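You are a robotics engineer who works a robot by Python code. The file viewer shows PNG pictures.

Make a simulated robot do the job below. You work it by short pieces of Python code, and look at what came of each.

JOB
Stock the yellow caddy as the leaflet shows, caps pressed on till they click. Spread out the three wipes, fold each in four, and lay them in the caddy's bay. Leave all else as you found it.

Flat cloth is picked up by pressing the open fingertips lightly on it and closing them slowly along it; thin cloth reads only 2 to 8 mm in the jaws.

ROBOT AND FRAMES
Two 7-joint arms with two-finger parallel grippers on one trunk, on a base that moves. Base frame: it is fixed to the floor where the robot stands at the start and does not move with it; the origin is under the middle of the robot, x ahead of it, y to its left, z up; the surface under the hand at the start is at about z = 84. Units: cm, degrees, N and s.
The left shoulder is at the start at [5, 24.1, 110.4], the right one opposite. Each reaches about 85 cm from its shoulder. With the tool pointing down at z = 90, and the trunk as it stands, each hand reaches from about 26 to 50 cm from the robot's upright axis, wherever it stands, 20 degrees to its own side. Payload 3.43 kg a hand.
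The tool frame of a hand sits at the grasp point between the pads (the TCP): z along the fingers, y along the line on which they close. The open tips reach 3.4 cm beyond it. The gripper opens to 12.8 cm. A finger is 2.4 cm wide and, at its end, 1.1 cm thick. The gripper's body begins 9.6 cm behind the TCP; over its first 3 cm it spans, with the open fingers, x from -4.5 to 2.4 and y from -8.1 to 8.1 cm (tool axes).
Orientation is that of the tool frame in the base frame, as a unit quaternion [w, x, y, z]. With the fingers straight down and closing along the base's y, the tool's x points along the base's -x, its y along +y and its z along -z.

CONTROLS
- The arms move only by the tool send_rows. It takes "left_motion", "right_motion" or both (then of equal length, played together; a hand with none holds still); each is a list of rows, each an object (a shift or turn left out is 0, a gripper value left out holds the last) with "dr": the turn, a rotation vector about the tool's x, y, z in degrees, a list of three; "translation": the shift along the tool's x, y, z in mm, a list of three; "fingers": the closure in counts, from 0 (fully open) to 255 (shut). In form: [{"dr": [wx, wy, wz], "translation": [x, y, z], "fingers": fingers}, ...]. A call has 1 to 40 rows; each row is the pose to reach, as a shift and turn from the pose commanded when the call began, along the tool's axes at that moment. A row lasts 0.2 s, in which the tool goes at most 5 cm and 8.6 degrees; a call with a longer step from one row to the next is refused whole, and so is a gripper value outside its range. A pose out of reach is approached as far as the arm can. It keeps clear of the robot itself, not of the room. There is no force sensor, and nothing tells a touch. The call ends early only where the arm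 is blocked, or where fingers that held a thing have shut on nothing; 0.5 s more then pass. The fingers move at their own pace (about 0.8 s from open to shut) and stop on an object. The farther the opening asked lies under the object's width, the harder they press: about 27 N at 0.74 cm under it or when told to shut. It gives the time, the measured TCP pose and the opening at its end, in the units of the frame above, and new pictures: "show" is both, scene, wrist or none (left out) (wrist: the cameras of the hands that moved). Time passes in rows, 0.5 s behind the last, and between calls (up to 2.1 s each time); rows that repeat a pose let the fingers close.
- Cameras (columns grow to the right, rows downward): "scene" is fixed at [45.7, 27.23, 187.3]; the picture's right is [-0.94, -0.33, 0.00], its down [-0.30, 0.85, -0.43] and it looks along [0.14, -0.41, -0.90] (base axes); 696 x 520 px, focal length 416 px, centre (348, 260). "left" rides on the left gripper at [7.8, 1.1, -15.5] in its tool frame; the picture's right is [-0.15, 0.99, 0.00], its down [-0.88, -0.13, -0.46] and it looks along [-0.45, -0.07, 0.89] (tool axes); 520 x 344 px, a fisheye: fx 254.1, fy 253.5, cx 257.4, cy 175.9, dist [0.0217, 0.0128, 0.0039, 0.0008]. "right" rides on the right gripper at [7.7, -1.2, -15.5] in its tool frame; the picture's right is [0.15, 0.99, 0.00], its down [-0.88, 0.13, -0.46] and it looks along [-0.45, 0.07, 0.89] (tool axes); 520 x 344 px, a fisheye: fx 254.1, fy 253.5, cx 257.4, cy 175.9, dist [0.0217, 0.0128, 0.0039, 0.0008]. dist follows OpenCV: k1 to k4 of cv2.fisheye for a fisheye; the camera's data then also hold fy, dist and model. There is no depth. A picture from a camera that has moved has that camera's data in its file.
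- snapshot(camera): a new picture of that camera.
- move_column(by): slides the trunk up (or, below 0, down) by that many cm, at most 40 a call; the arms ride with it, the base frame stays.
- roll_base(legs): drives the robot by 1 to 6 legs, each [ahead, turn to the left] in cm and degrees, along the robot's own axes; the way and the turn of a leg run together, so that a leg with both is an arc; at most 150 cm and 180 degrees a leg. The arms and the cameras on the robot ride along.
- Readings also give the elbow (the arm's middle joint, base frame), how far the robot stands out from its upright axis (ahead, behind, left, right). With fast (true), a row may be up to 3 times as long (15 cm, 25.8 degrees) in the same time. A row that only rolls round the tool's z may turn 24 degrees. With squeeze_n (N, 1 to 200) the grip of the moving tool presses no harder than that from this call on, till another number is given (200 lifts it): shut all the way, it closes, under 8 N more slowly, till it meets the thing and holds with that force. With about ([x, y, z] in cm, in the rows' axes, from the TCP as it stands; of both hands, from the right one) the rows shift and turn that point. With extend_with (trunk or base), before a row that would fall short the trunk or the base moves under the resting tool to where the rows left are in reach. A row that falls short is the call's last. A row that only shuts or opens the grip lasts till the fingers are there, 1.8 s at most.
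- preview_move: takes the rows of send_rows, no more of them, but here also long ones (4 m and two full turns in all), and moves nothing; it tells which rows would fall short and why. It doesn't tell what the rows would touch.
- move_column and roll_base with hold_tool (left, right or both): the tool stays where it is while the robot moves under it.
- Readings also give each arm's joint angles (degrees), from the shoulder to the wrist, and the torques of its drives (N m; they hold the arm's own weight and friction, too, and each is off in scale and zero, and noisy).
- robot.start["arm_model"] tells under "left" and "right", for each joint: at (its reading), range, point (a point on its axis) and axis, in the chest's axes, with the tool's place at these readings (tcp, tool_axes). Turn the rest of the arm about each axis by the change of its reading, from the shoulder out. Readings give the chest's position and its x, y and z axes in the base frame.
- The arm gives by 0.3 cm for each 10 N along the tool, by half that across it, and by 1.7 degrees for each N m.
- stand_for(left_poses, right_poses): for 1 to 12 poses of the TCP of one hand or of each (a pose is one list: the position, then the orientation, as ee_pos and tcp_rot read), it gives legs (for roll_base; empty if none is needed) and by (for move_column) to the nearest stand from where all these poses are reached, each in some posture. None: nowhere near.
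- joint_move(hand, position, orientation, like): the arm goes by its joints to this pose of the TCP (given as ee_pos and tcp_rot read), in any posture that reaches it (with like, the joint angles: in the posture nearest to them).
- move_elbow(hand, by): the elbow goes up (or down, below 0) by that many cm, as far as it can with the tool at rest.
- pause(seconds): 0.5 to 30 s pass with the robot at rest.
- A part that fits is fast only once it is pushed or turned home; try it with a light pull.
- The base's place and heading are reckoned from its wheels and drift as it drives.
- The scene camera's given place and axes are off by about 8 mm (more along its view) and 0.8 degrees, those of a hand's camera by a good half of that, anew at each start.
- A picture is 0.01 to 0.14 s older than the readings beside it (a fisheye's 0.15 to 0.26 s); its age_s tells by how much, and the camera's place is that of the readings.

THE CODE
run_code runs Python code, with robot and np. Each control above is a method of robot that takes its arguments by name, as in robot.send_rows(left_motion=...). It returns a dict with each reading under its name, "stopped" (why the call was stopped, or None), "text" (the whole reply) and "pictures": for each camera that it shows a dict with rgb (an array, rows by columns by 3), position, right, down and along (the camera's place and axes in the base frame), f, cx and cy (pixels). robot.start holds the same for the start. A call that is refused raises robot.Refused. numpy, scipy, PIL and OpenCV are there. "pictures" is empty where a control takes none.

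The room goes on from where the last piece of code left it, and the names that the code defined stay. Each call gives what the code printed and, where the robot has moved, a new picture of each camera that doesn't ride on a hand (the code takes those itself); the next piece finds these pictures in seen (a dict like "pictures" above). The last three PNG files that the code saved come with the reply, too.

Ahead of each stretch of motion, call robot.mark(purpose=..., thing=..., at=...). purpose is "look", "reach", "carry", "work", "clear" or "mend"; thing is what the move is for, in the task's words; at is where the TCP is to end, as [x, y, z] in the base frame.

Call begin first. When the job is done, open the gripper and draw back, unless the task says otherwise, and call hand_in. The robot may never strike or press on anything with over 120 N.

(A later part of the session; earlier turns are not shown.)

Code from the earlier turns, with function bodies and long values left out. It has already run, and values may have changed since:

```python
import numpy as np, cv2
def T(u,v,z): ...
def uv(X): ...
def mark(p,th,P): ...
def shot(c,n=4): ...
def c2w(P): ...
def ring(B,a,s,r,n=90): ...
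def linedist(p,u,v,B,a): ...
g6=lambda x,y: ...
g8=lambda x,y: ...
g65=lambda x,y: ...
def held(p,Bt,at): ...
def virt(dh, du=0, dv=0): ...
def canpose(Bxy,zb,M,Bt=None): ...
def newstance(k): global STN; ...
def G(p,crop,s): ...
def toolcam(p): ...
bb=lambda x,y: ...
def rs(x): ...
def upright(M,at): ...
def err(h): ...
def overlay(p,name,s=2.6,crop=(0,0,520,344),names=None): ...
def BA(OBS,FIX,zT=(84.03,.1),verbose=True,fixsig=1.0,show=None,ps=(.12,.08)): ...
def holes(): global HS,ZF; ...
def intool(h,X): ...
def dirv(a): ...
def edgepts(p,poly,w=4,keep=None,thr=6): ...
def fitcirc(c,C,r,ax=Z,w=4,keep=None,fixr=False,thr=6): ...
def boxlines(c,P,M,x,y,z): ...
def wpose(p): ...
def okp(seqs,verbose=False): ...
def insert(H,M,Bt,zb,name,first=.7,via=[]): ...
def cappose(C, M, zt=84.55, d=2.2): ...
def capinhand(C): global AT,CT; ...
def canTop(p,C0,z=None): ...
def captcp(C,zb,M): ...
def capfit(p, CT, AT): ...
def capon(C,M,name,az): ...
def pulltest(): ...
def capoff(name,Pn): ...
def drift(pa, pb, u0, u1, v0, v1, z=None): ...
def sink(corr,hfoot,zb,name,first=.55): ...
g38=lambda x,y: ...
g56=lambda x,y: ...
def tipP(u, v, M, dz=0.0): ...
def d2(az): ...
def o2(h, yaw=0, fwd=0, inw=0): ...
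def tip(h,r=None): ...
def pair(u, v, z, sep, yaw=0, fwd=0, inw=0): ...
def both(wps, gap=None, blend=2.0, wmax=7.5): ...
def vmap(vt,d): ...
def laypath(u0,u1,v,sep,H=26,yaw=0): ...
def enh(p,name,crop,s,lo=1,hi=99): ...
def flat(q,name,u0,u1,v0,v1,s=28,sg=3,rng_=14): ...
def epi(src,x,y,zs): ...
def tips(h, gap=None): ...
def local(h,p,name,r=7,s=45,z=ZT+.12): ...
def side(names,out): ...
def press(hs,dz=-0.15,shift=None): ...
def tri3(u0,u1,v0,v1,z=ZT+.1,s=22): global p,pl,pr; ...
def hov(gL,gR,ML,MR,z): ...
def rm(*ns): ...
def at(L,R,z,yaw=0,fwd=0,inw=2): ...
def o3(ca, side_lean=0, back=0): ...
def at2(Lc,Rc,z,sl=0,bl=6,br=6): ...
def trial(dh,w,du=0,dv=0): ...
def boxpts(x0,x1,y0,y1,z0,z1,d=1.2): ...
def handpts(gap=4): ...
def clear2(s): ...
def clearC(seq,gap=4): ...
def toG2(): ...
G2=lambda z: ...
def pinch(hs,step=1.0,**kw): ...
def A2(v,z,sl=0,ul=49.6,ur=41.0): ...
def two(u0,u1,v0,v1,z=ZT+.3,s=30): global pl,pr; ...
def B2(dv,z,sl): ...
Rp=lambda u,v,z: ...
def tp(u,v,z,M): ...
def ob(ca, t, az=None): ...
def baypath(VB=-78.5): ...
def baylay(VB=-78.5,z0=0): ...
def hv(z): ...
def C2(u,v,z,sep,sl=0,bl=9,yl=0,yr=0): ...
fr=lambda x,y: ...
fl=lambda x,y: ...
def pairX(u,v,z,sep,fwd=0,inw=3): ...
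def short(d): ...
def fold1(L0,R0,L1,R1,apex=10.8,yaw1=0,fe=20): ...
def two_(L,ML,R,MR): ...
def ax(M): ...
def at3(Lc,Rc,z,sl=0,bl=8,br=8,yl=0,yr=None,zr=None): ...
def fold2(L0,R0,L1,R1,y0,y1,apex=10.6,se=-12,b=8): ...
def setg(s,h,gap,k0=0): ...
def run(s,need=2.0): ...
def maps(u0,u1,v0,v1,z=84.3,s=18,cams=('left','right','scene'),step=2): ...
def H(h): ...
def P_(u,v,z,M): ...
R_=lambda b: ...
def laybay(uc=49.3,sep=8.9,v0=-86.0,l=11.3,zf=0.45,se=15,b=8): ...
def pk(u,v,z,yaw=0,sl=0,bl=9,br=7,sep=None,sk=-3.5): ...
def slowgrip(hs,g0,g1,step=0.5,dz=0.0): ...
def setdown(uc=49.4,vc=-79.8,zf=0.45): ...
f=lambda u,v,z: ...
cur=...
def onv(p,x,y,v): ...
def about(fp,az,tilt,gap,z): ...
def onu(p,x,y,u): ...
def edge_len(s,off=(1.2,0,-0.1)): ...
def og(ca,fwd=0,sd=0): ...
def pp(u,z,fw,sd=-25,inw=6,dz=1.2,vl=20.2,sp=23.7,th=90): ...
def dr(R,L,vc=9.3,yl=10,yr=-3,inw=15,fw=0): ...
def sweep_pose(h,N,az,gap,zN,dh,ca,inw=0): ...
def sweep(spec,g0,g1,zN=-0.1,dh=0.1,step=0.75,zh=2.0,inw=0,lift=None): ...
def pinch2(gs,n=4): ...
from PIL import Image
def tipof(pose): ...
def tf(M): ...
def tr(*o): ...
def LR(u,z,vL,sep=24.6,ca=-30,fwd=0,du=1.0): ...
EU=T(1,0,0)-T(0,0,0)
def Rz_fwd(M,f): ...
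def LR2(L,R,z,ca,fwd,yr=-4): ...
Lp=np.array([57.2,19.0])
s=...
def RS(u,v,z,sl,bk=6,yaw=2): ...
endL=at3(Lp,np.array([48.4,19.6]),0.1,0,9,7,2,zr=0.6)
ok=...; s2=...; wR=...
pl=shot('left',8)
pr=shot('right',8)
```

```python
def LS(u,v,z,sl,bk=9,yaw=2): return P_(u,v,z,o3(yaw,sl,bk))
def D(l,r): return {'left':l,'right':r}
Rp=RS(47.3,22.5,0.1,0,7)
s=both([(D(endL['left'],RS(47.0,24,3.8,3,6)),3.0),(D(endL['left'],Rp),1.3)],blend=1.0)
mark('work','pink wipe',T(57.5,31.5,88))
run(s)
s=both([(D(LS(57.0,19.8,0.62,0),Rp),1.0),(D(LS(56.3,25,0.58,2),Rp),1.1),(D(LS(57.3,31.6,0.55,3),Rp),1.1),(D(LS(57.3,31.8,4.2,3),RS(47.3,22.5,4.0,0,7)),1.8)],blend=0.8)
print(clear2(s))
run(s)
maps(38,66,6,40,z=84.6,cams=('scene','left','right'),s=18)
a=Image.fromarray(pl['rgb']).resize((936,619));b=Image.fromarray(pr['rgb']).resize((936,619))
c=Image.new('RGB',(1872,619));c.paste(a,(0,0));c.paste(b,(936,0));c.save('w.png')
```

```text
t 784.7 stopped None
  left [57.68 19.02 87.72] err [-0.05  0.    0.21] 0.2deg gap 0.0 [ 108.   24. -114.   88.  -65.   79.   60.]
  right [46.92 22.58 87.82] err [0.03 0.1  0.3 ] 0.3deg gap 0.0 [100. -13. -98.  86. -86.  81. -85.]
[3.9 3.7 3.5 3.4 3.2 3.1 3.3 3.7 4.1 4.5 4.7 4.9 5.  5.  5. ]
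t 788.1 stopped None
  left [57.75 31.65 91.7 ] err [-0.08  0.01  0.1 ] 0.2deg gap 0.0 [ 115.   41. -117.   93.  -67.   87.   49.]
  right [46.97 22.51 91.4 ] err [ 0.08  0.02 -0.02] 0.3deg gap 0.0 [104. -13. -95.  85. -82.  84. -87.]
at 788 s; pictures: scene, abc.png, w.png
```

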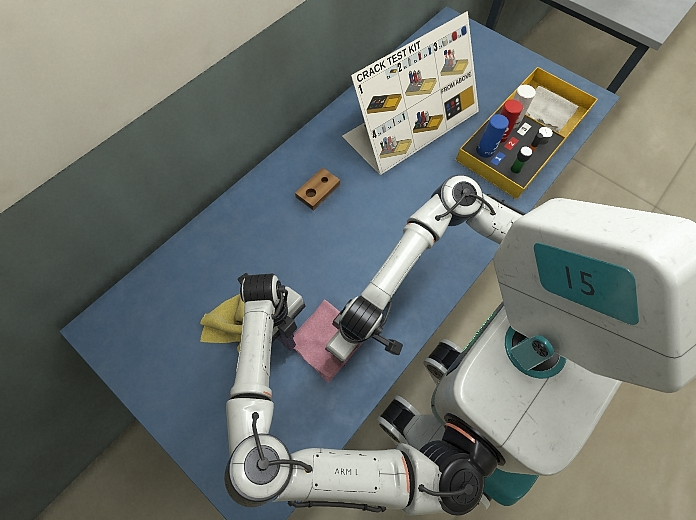

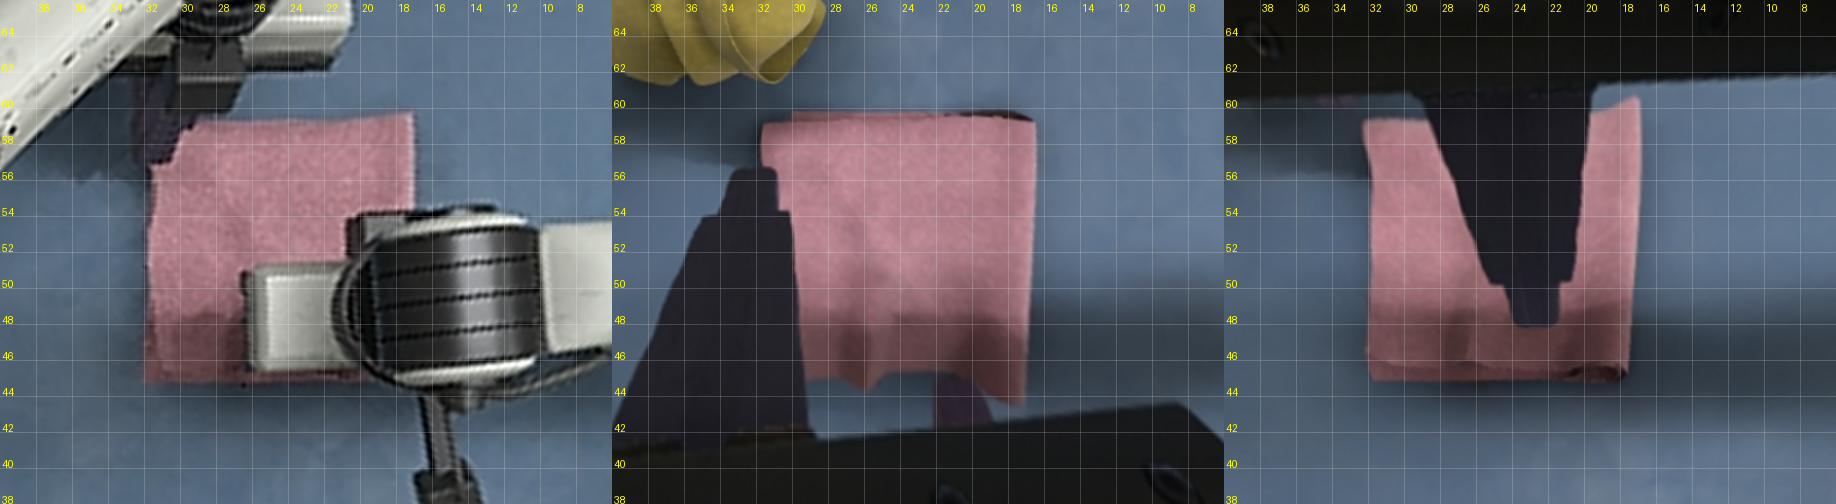

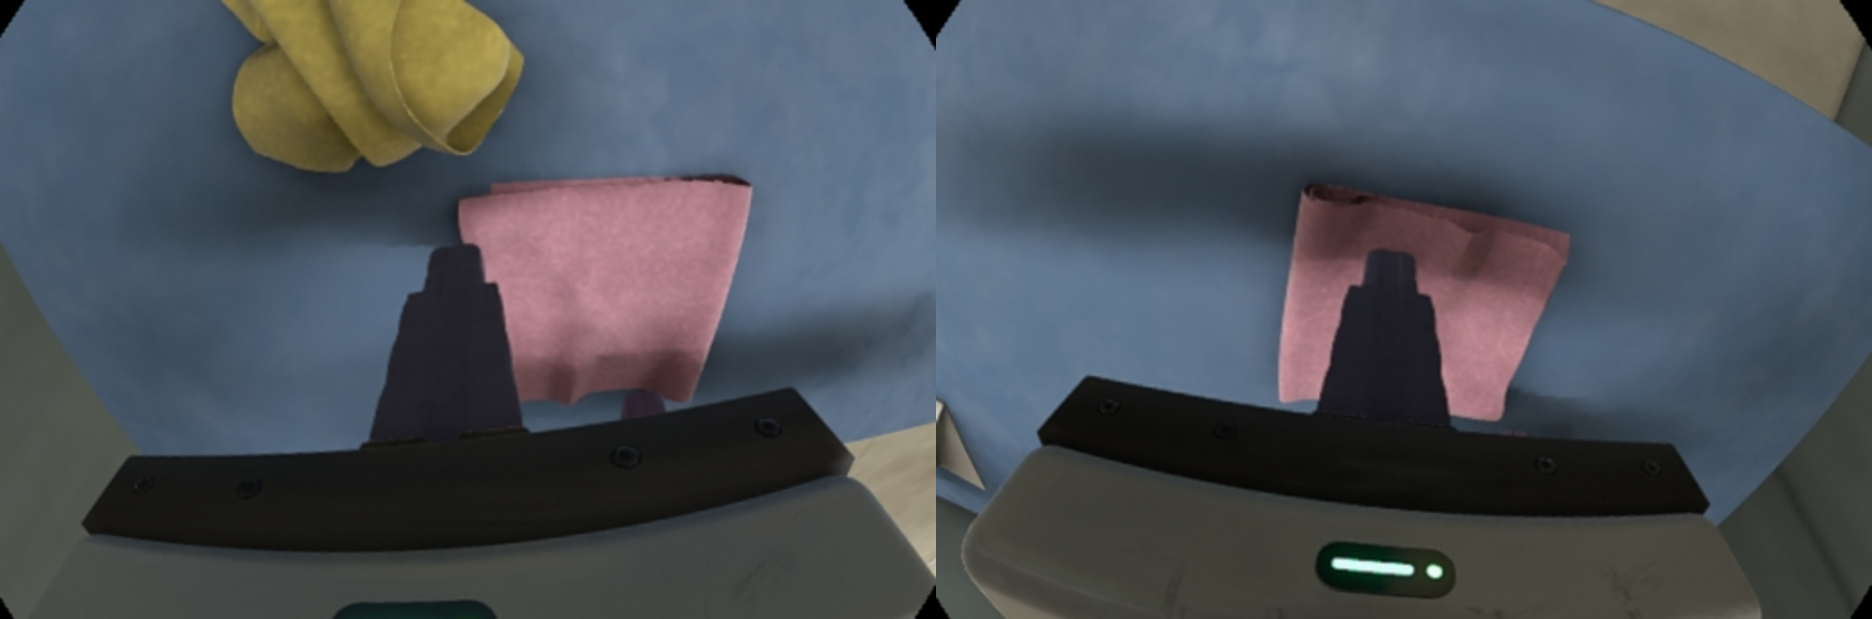

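```python
sep4=9.0
s=both([(pk(52.2,24.4,3.4,-1.5,0,9,7,sep=9.0,sk=0),2.5),(pk(52.2,24.4,1.6,-1.5,0,9,7,sep=9.0,sk=0),1.3)])
setg(s,'left',7.4);setg(s,'right',7.4)
print(clear2(s))
mark('reach','pink wipe',T(56.7,24.3,87.6))
run(s)
pl=shot('left',4);pr=shot('right',4)
local('left',pl,'l.png',r=9,s=40,z=84.6);local('right',pr,'r.png',r=9,s=40,z=84.6)
```

```text
[4.8 4.5 3.6 3.1 3.  3.  3. ]
t 789.8 stopped None
  left [57.17 24.26 89.08] err [-0.06 -0.01  0.07] 0.4deg gap 7.42 [ 111.   32. -116.   93.  -65.   81.   53.]
  right [47.35 24.6  88.99] err [ 0.06  0.07 -0.03] 0.1deg gap 7.42 [102. -17. -97.  80. -84.  82. -84.]
at 790 s; pictures: scene, l.png, r.png
```

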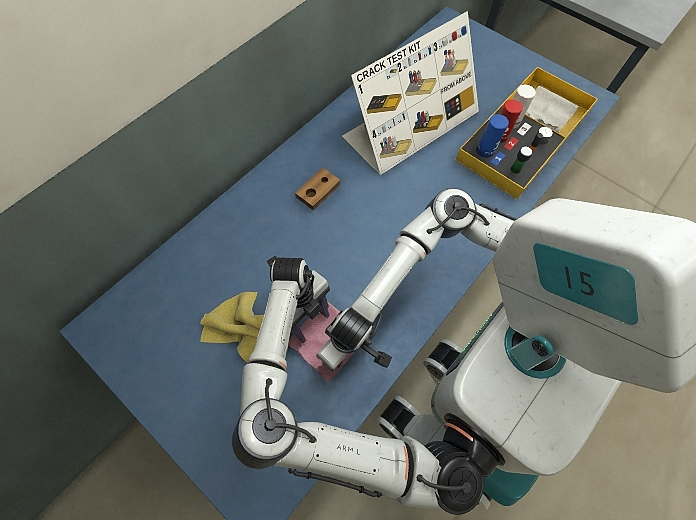

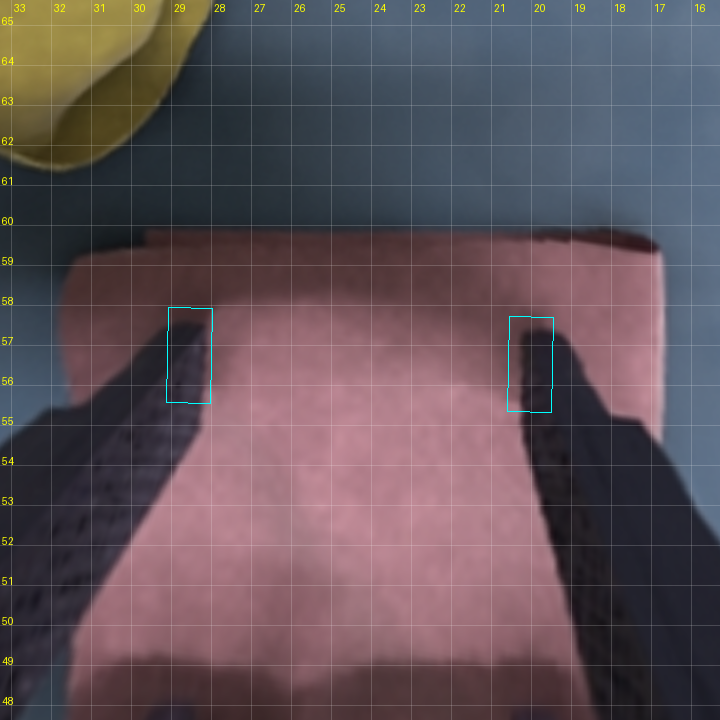

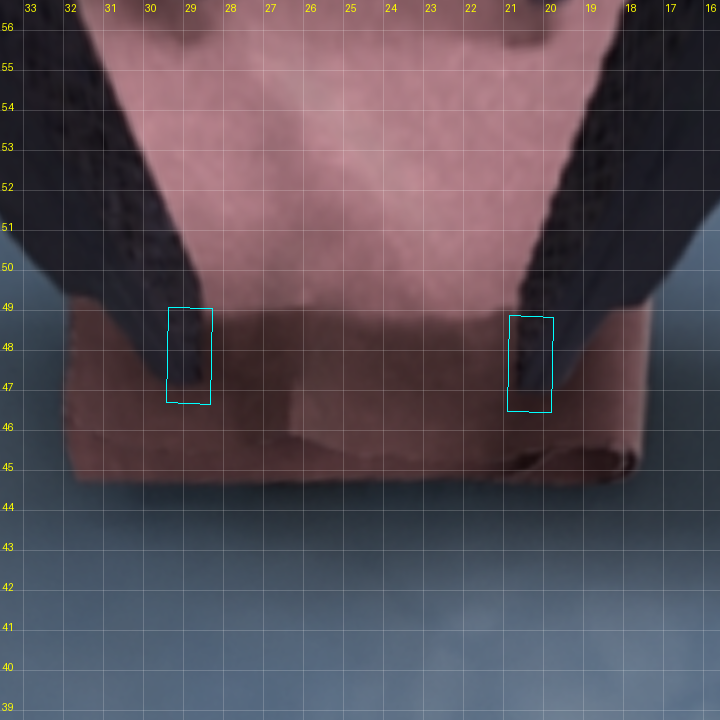

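```python
s=both([(pk(52.2,24.05,0.9,-1.5,0,9,7,sep=9.0,sk=0),1.0)])
run(s)
press(('left','right'),-0.15)
pinch2({'left':7.4,'right':7.4},6)
print(cur['left_finger_gap'],cur['right_finger_gap'])
mark('carry','pink wipe',T(56.7,24,95))
s=both([(pk(52.2,24.05,2.0,-1.5,0,9,7,sep=9.0,sk=0),0.7),(pk(52.2,23.5,8.0,0,0,9,7,sep=9.0,sk=0),1.5)])
run(s)
pl=shot('left',4);pr=shot('right',4)
a=Image.fromarray(pl['rgb']).resize((936,619));b=Image.fromarray(pr['rgb']).resize((936,619))
c=Image.new('RGB',(1872,619));c.paste(a,(0,0));c.paste(b,(936,0));c.save('w.png')
```

```text
t 791.2 stopped None
  left [57.15 23.93 88.32] err [-0.08  0.01  0.01] 0.4deg gap 7.42 [ 110.   32. -116.   93.  -66.   80.   53.]
  right [47.37 24.22 88.26] err [ 0.08  0.04 -0.06] 0.2deg gap 7.42 [102. -17. -98.  80. -84.  82. -84.]
t 792.4 stopped None
  left [57.19 23.91 87.76] err [-0.04 -0.01  0.31] 0.3deg gap 7.42 [ 110.   32. -116.   93.  -66.   80.   53.]
  right [47.32 24.27 87.83] err [0.03 0.09 0.41] 0.3deg gap 7.28 [101. -17. -98.  81. -85.  81. -84.]
t 801.4 stopped None
  left [57.2  23.95 87.74] err [-0.03  0.03  0.29] 0.2deg gap 0.59 [ 110.   32. -116.   93.  -66.   79.   53.]
  right [47.36 24.19 87.85] err [0.07 0.01 0.43] 0.3deg gap 0.36 [101. -16. -98.  81. -84.  81. -84.]
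0.59 0.36
t 803.6 stopped None
  left [57.2  23.55 95.5 ] err [-0.04  0.05  0.09] 0.2deg gap 0.39 [ 117.   32. -113.   91.  -60.   88.   54.]
  right [47.28 23.55 95.46] err [-0.    0.05  0.04] 0.3deg gap 0.36 [108. -14. -91.  80. -79.  88. -87.]
at 804 s; pictures: scene, w.png
```

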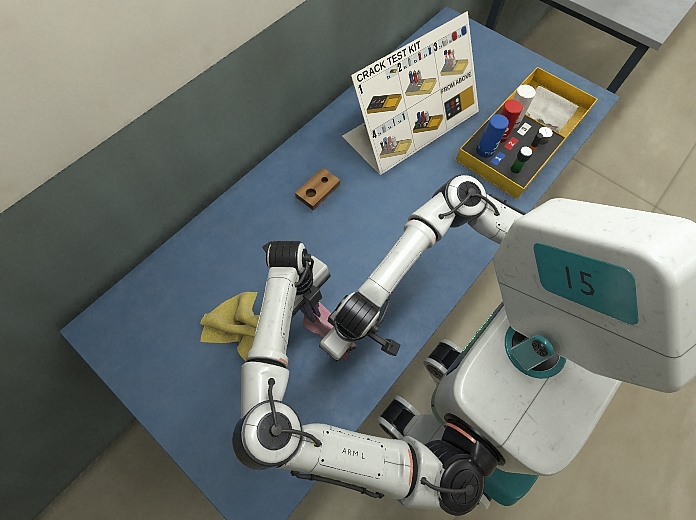

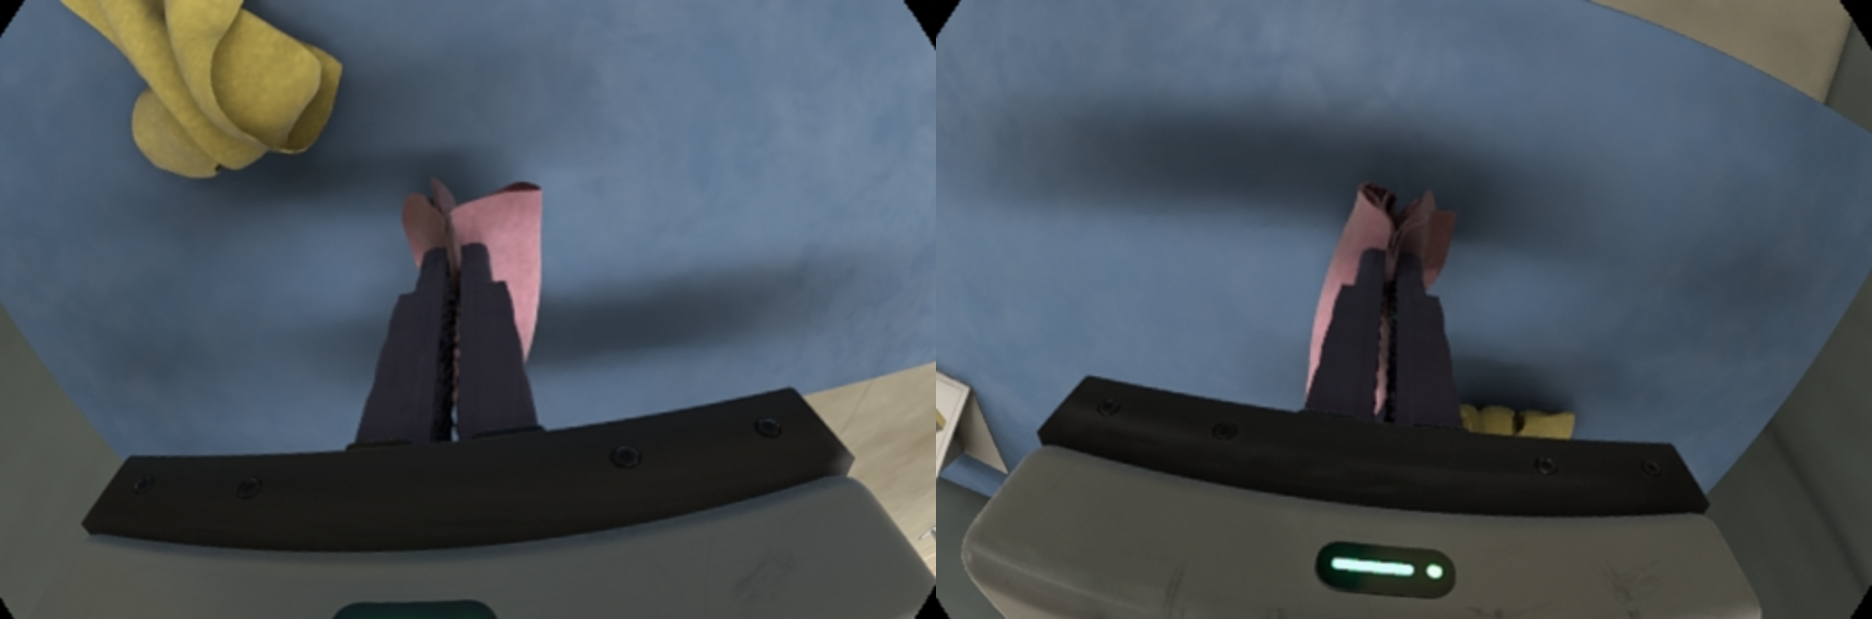

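```python
def basepose(r=None):
    r=r or cur
    x,y,hd=r['robot x, y, heading']
    b=uv(np.array([x,y,90.]))[:2]
    return b, hd-np.degrees(np.arctan2(EU[1],EU[0]))
B,hd=basepose(); print(B,hd)
def simlegs(B,hd,legs):
    B=np.array(B,float)
    for d,t in legs:
        if abs(t)<1e-6: ch=d
        else: ch=d*np.sin(np.radians(abs(t))/2)/(np.radians(abs(t))/2)
        a=np.radians(hd+t/2); B=B+ch*np.array([np.cos(a),np.sin(a)]); hd+=t
    return B,hd
def rot2(a): 
    a=np.radians(a); return np.array([[np.cos(a),-np.sin(a)],[np.sin(a),np.cos(a)]])
legs=[[0,-95-hd],[42.5,0],[12,45]]
Bf,hf=simlegs(B,hd,legs); print(Bf,hf)
def now(p): return B+rot2(hd-hf)@(np.array(p,float)-Bf)
for cu in ([44,-82],[47,-79.5],[49.5,-78.5]):
    print(cu,now(cu))
c=now([44.5,-82]); e=now([49,-78.8]); yw=hd-hf
wp=[(pk(54,20,14,10,0,9,7,sep=9,sk=0),2.5),(pk(c[0],c[1],18,yw,0,9,7,sep=9,sk=0),2.5)]
s=both(wp); print(okp(s),clear2(s))
s2=both(wp+[(pk(e[0],e[1],12,yw,0,9,7,sep=9,sk=0),2.5),(pk(e[0],e[1],1.5,yw,0,9,7,sep=9,sk=0),2.5)]); print(okp(s2))
```

```text
[11.    8.93] -1.4670596656175867
[ 10.81 -44.56] -50.0
[44, -82] [61.03  9.01]
[47, -79.5] [61.15 12.91]
[49.5, -78.5] [62.05 15.45]
True [3.  3.  3.  2.9 2.8 2.6 2.5 2.5 2.6 2.8 3.  3. ]
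True
at 804 s; pictures: scene
```

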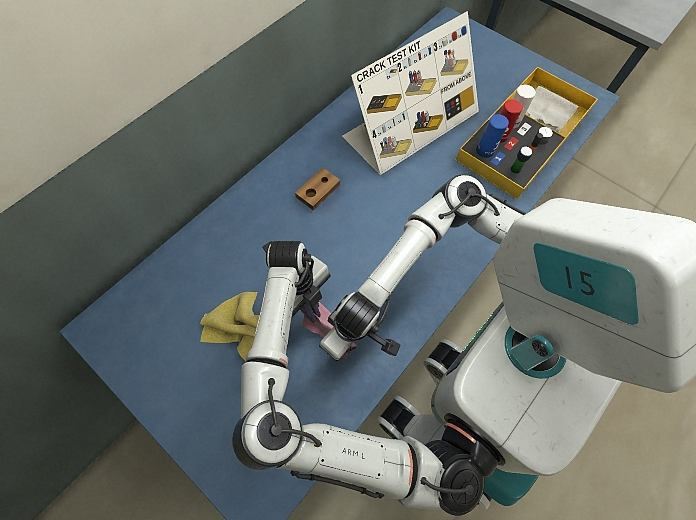

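```python
s=both(wp,wmax=5)
mark('carry','pink wipe',T(49,-78.8,89))
run(s)
print(uv(np.array(cur['left_elbow'])),uv(np.array(cur['right_elbow'])),cur['stands out'])
```

```text
t 806.7 stopped None
  left [ 64.68  13.13 105.36] err [-0.02 -0.02 -0.05] 0.2deg gap 0.39 [ 120.    9. -112.   54.  -48.   95.   92.]
  right [ 58.19   5.76 105.43] err [0.08 0.06 0.01] 0.1deg gap 0.36 [ 107.   15.  -80.   82.  -77.  100. -160.]
[ 43.84  34.9  125.1 ] [ 44.17 -22.42 119.8 ] [63.0, 28.0, 34.0, 37.0]
at 807 s; pictures: scene
```

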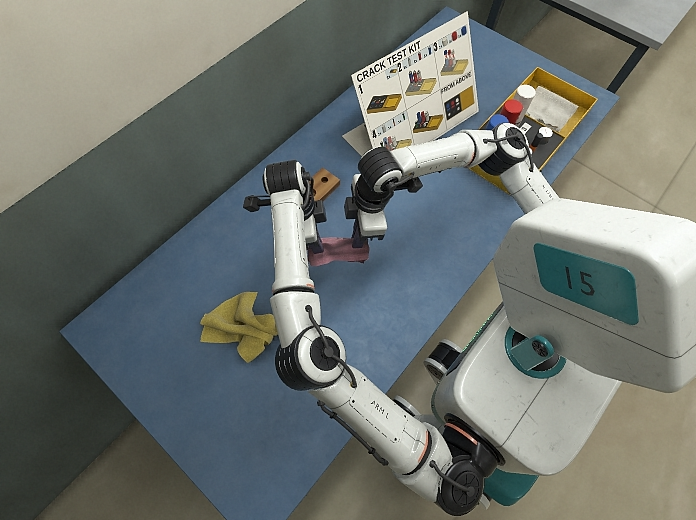

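```python
cur=robot.roll_base(legs=[[0,round(-95-hd,1)],[42.5,0],[12,45]]); newstance(11)
print(cur['stopped'],basepose(),cur['left_finger_gap'],cur['right_finger_gap'],tip('left'),tip('right'))
maps(34,64,-93,-58,z=89.3,cams=('left','right','scene'))
a=Image.fromarray(pl['rgb']).resize((936,619));b=Image.fromarray(pr['rgb']).resize((936,619))
c=Image.new('RGB',(1872,619));c.paste(a,(0,0));c.paste(b,(936,0));c.save('w.png')
```

```text
None (array([  9.58, -44.16]), np.float64(-51.167059665617586)) 0.39 0.36 [ 46.93 -82.2  102.04] [ 38.   -82.   102.07]
at 816 s; pictures: scene, abc.png, w.png
```

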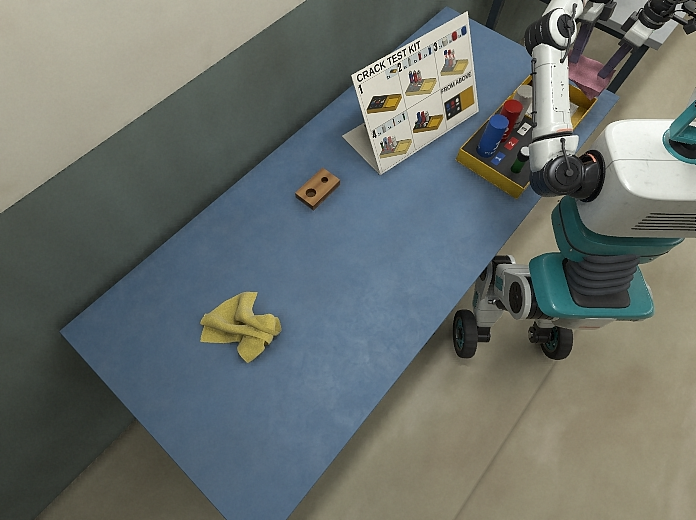

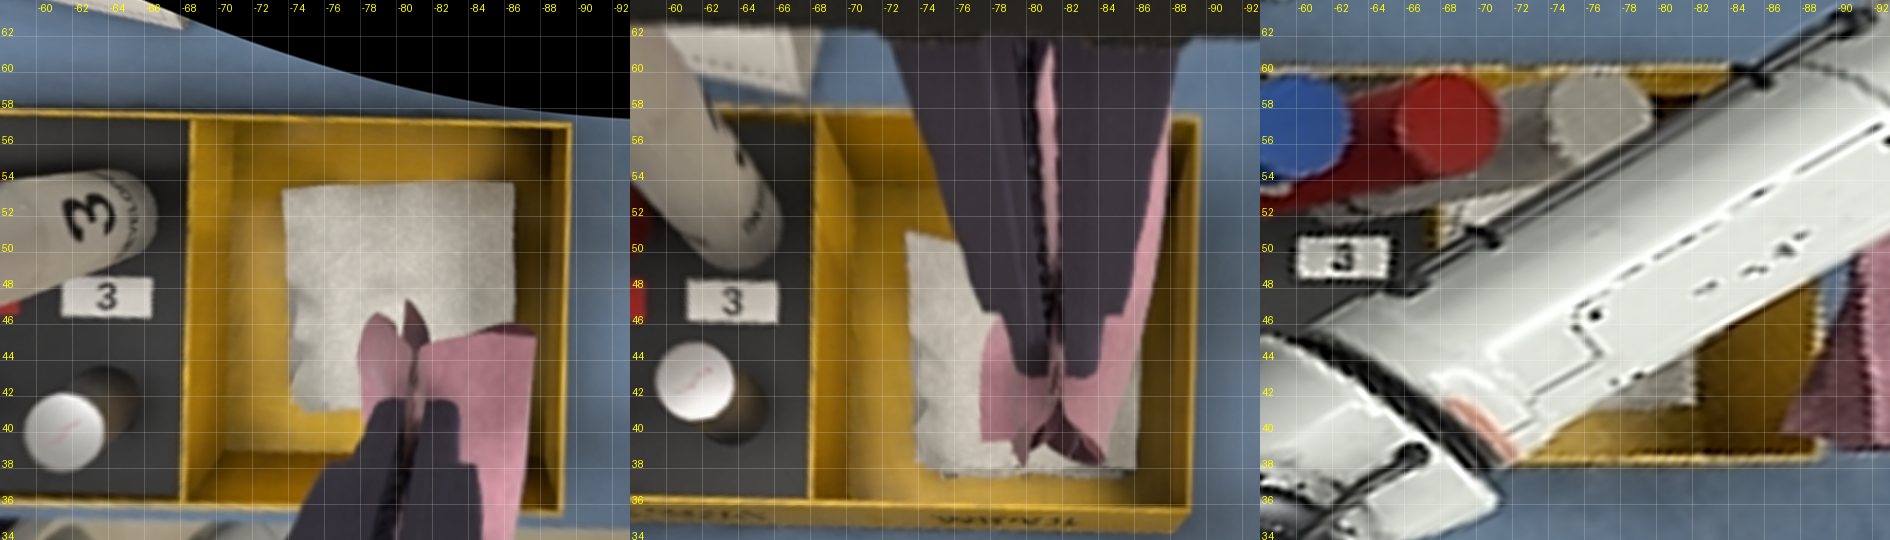

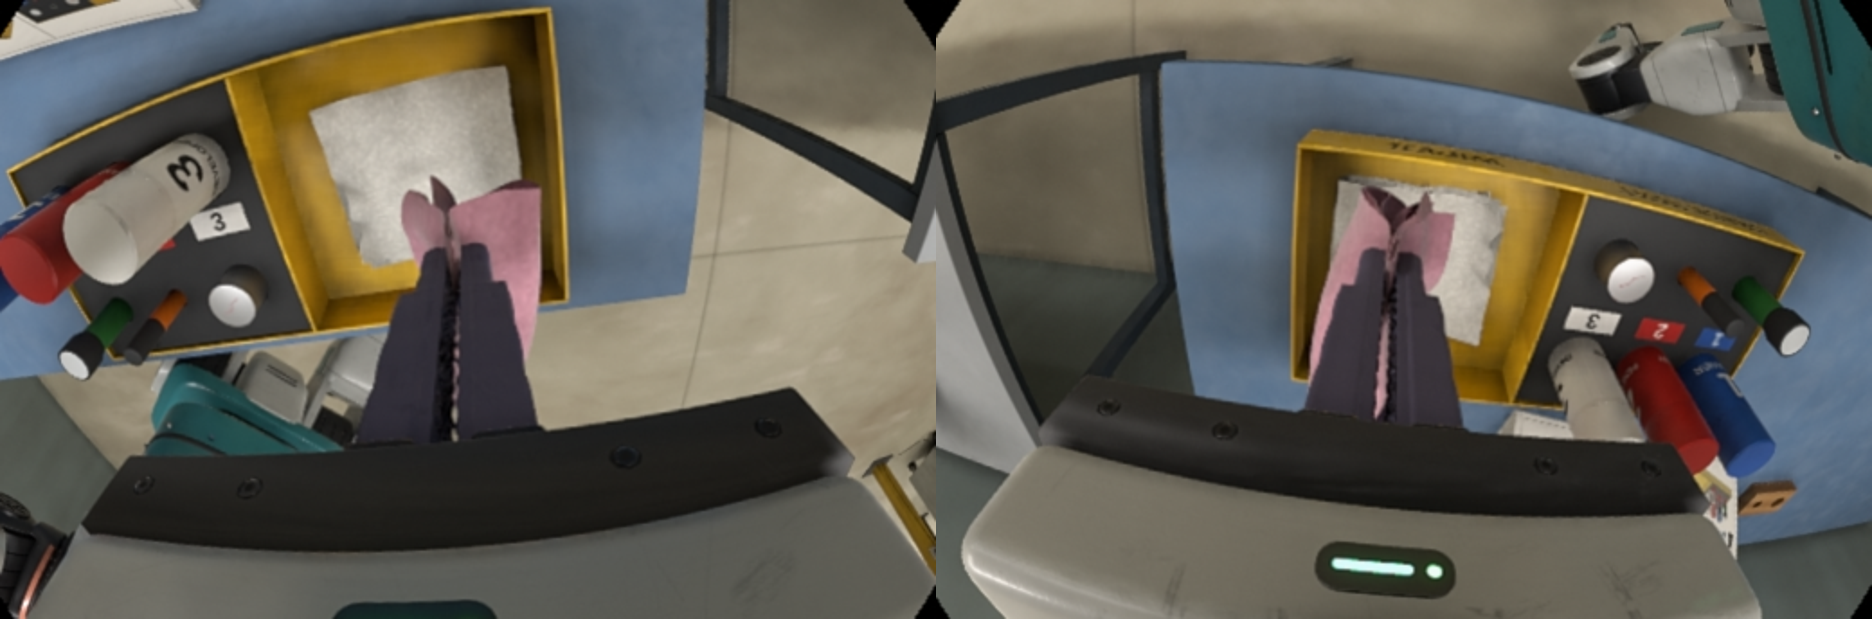

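```python
def PK(v,z,u=46.6): return pk(u,v,z,-1.2,0,9,7,sep=9,sk=0)
s=both([(PK(-78.2,14),2.5),(PK(-77.9,6.2),2.0)])
run(s)
maps(34,64,-93,-63,z=86.5,cams=('left','right'))
a=Image.fromarray(pl['rgb']).resize((936,619));b=Image.fromarray(pr['rgb']).resize((936,619))
c=Image.new('RGB',(1872,619));c.paste(a,(0,0));c.paste(b,(936,0));c.save('w.png')
```

```text
t 818.0 stopped None
  left [ 51.6  -77.98  93.58] err [-0.04  0.03 -0.03] 0.3deg gap 0.39 [ 113.   22. -116.   73.  -56.   80.   93.]
  right [ 41.7  -77.83  93.6 ] err [ 0.01 -0.03 -0.02] 0.2deg gap 0.36 [  97.    9.  -87.   85.  -86.   89. -153.]
at 818 s; pictures: scene, abc.png, w.png
```

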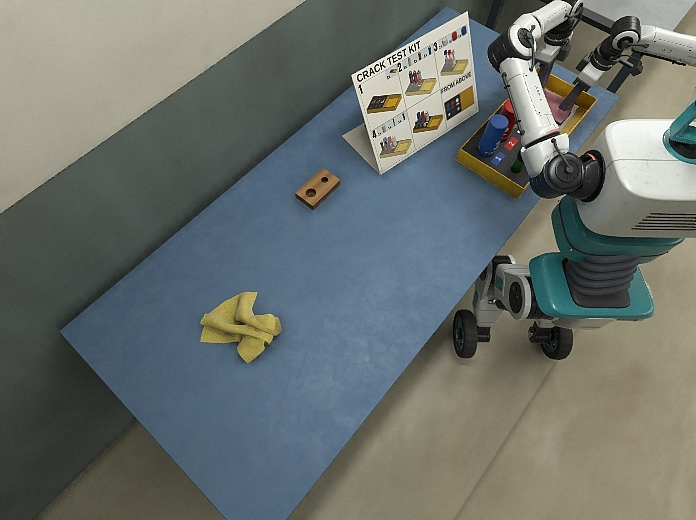

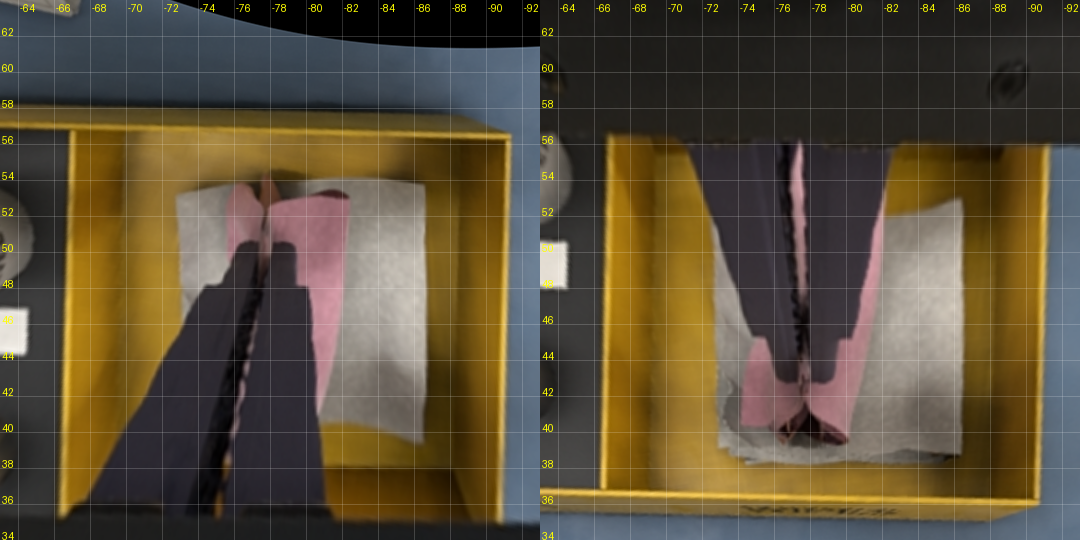

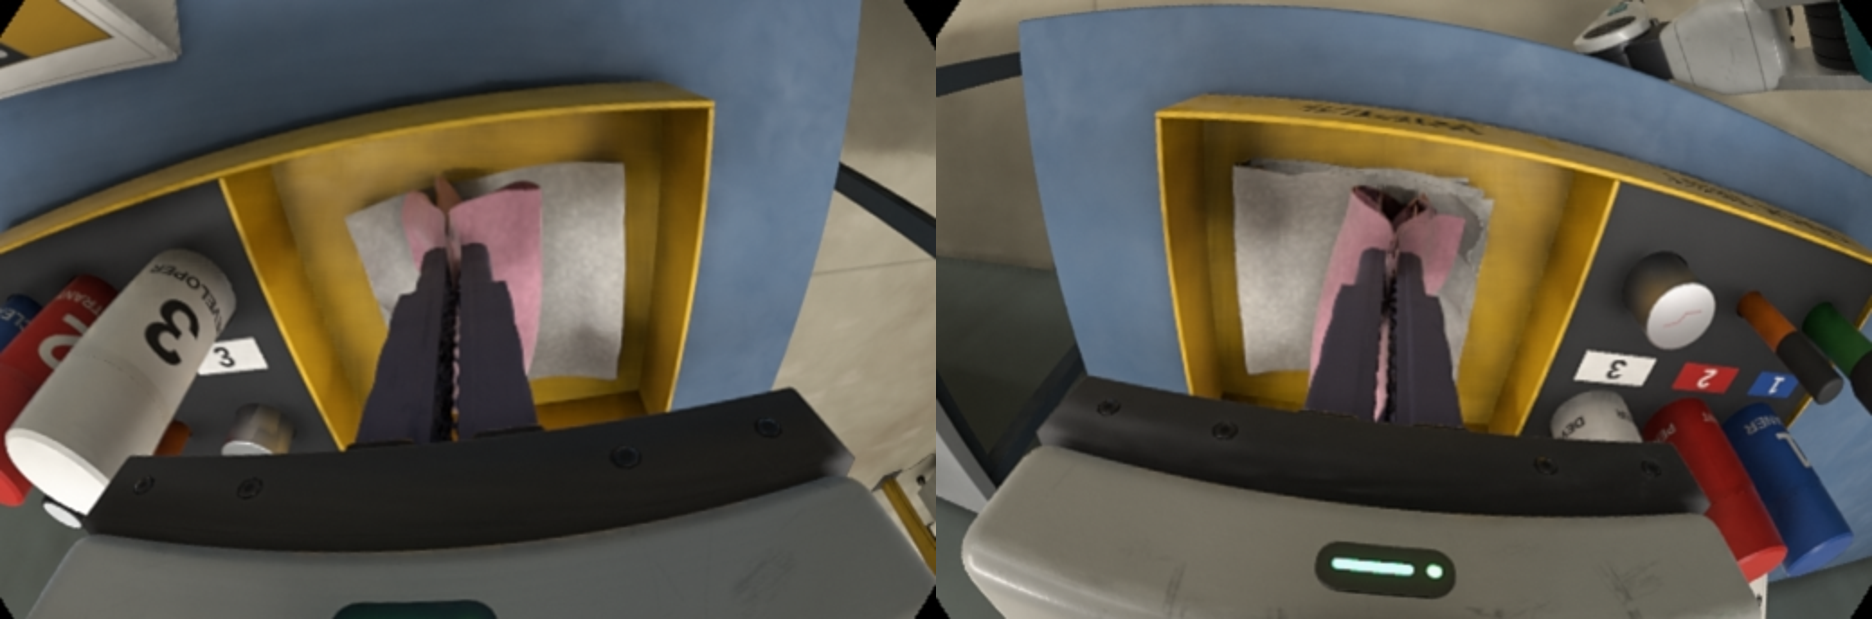

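```python
s=both([(PK(-78.3,5.2),0.7),(PK(-79.9,4.2),0.7)],blend=0.4)
run(s)
pl=shot('left',4);pr=shot('right',4)
enh(pl,'l.png',(170,70,370,220),5);enh(pr,'r.png',(150,70,350,220),5)
```

```text
t 819.7 stopped None
  left [ 51.64 -79.96  91.62] err [0.01 0.04 0.01] 0.3deg gap 0.39 [ 109.   18. -116.   68.  -56.   79.   91.]
  right [ 41.75 -79.77  91.62] err [ 0.06  0.03 -0.  ] 0.2deg gap 0.36 [  95.   10.  -88.   84.  -88.   87. -156.]
at 820 s; pictures: scene, l.png, r.png
```

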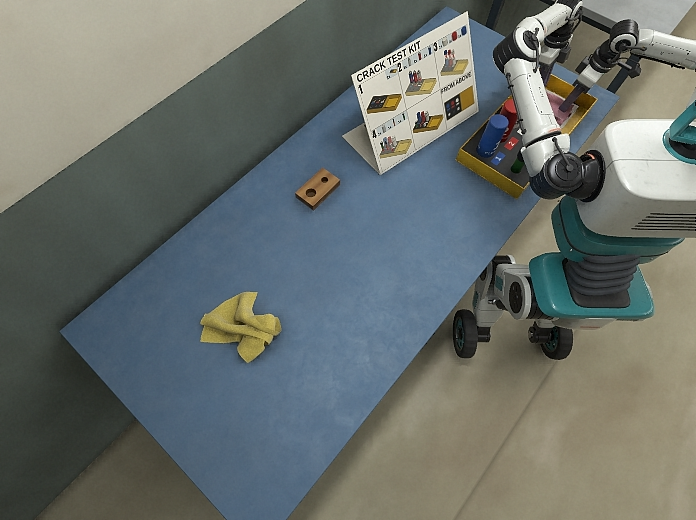

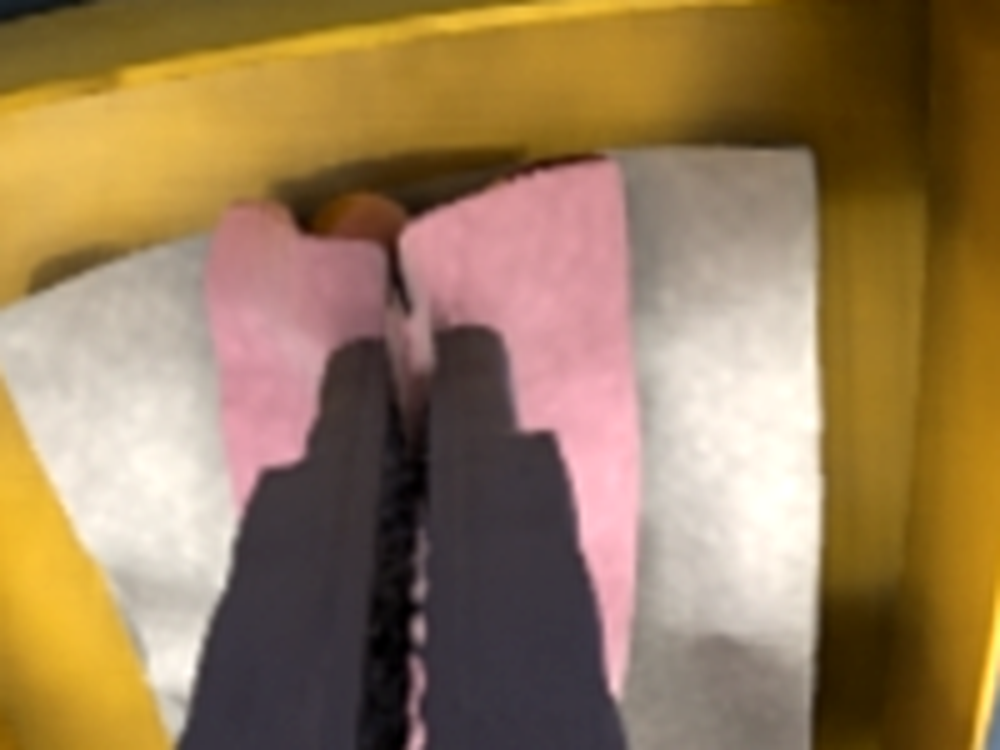

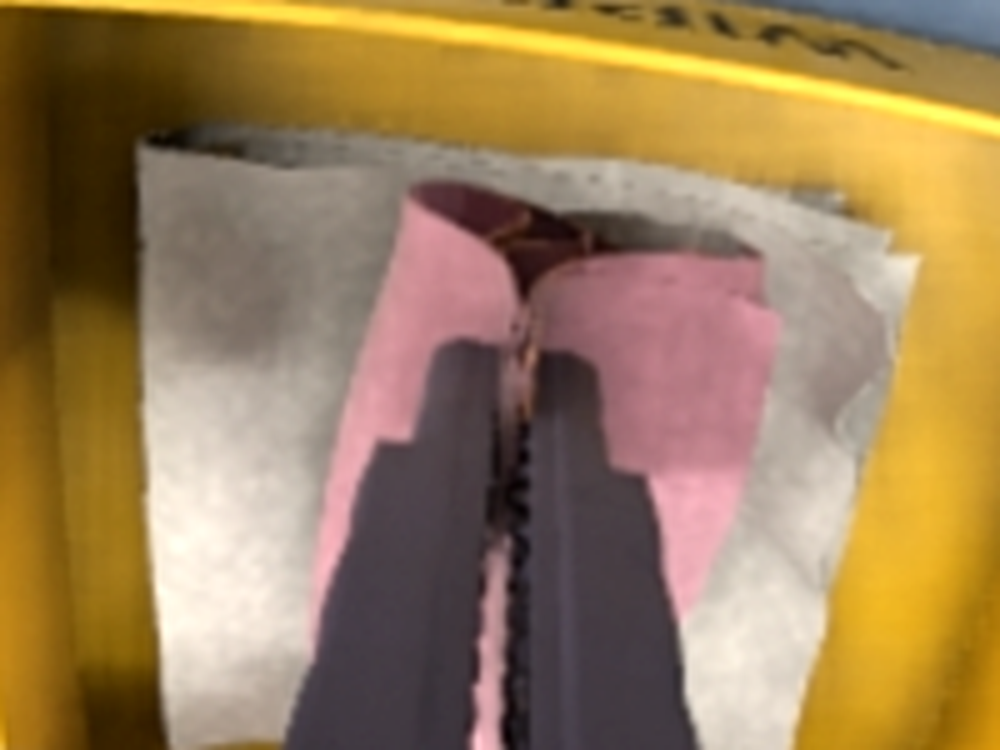

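```python
s=both([(PK(-78.7,3.1),0.7),(PK(-78.7,2.1),0.7)],blend=0.4)
run(s)
pl=shot('left',4);pr=shot('right',4)
enh(pl,'l.png',(170,70,370,220),5);enh(pr,'r.png',(150,70,350,220),5)
```

```text
t 821.1 stopped None
  left [ 51.57 -78.79  89.68] err [-0.06  0.01  0.17] 0.2deg gap 0.39 [ 109.   20. -117.   72.  -57.   76.   93.]
  right [ 41.74 -78.63  89.66] err [ 0.05 -0.03  0.14] 0.2deg gap 0.36 [  93.   10.  -89.   85.  -90.   85. -154.]
at 821 s; pictures: scene, l.png, r.png
```

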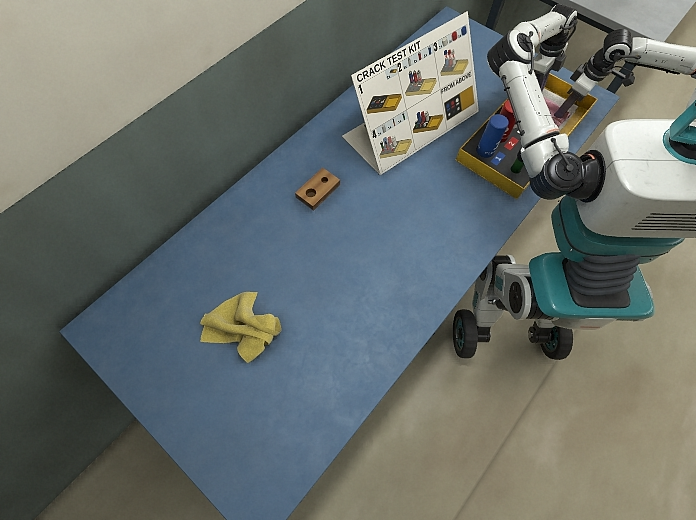

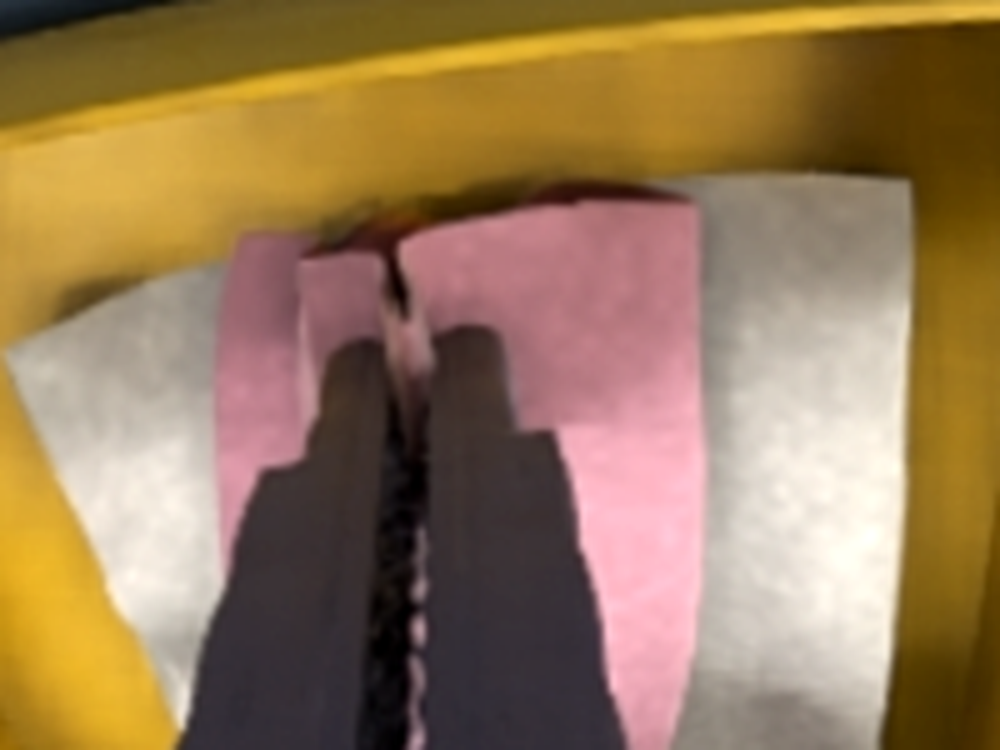

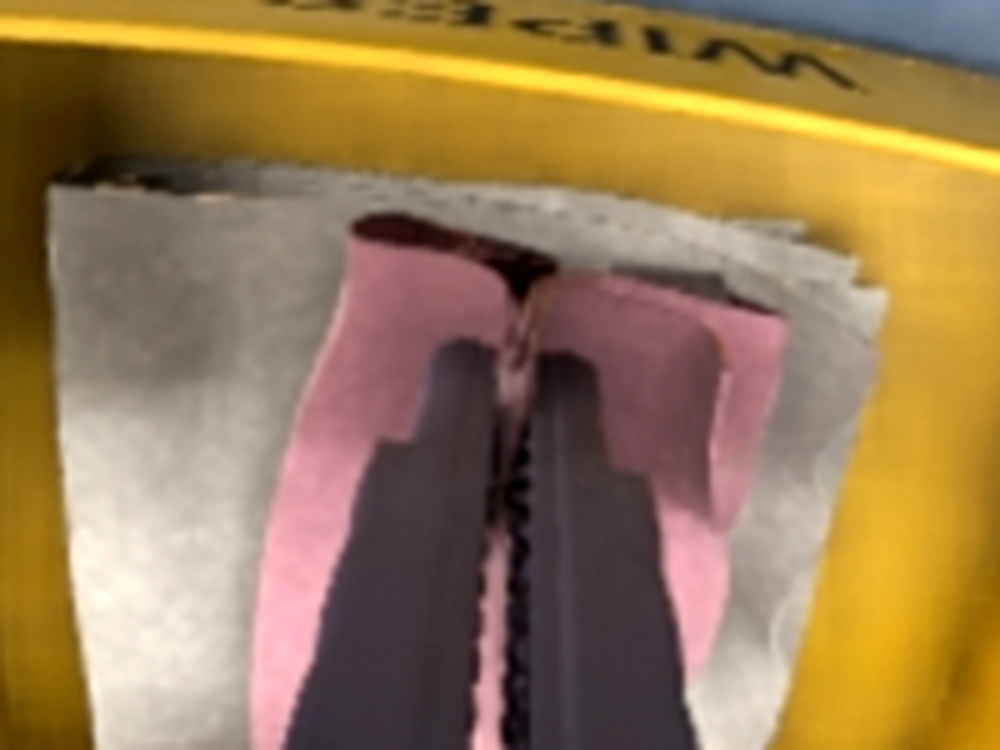

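```python
mark('clear','pink wipe',T(51,-78.7,98))
s=both([(PK(-78.7,2.0),0.7)]); setg(s,'left',1.4);setg(s,'right',1.4); run(s)
s=both([(PK(-78.7,1.5),0.7)]); run(s)
print(err('left'),err('right'))
pl=shot('left',4);pr=shot('right',4)
enh(pl,'l.png',(170,70,370,220),5);enh(pr,'r.png',(150,70,350,220),5)
```

```text
t 822.7 stopped None
  left [ 51.66 -78.78  89.51] err [0.03 0.03 0.1 ] 0.2deg gap 1.4 [ 108.   20. -117.   72.  -58.   76.   92.]
  right [ 41.7  -78.59  89.49] err [0.02 0.01 0.07] 0.2deg gap 1.37 [  93.   10.  -90.   86.  -90.   85. -154.]
t 823.6 stopped None
  left [ 51.64 -78.76  89.09] err [0.01 0.05 0.18] 0.2deg gap 1.4 [ 108.   20. -117.   72.  -58.   76.   92.]
  right [ 41.68 -78.58  89.02] err [-0.01  0.02  0.1 ] 0.2deg gap 1.37 [  93.   10.  -90.   86.  -90.   84. -154.]
[0.03 0.04 0.18] [-0.    0.02  0.1 ]
at 824 s; pictures: scene, l.png, r.png
```

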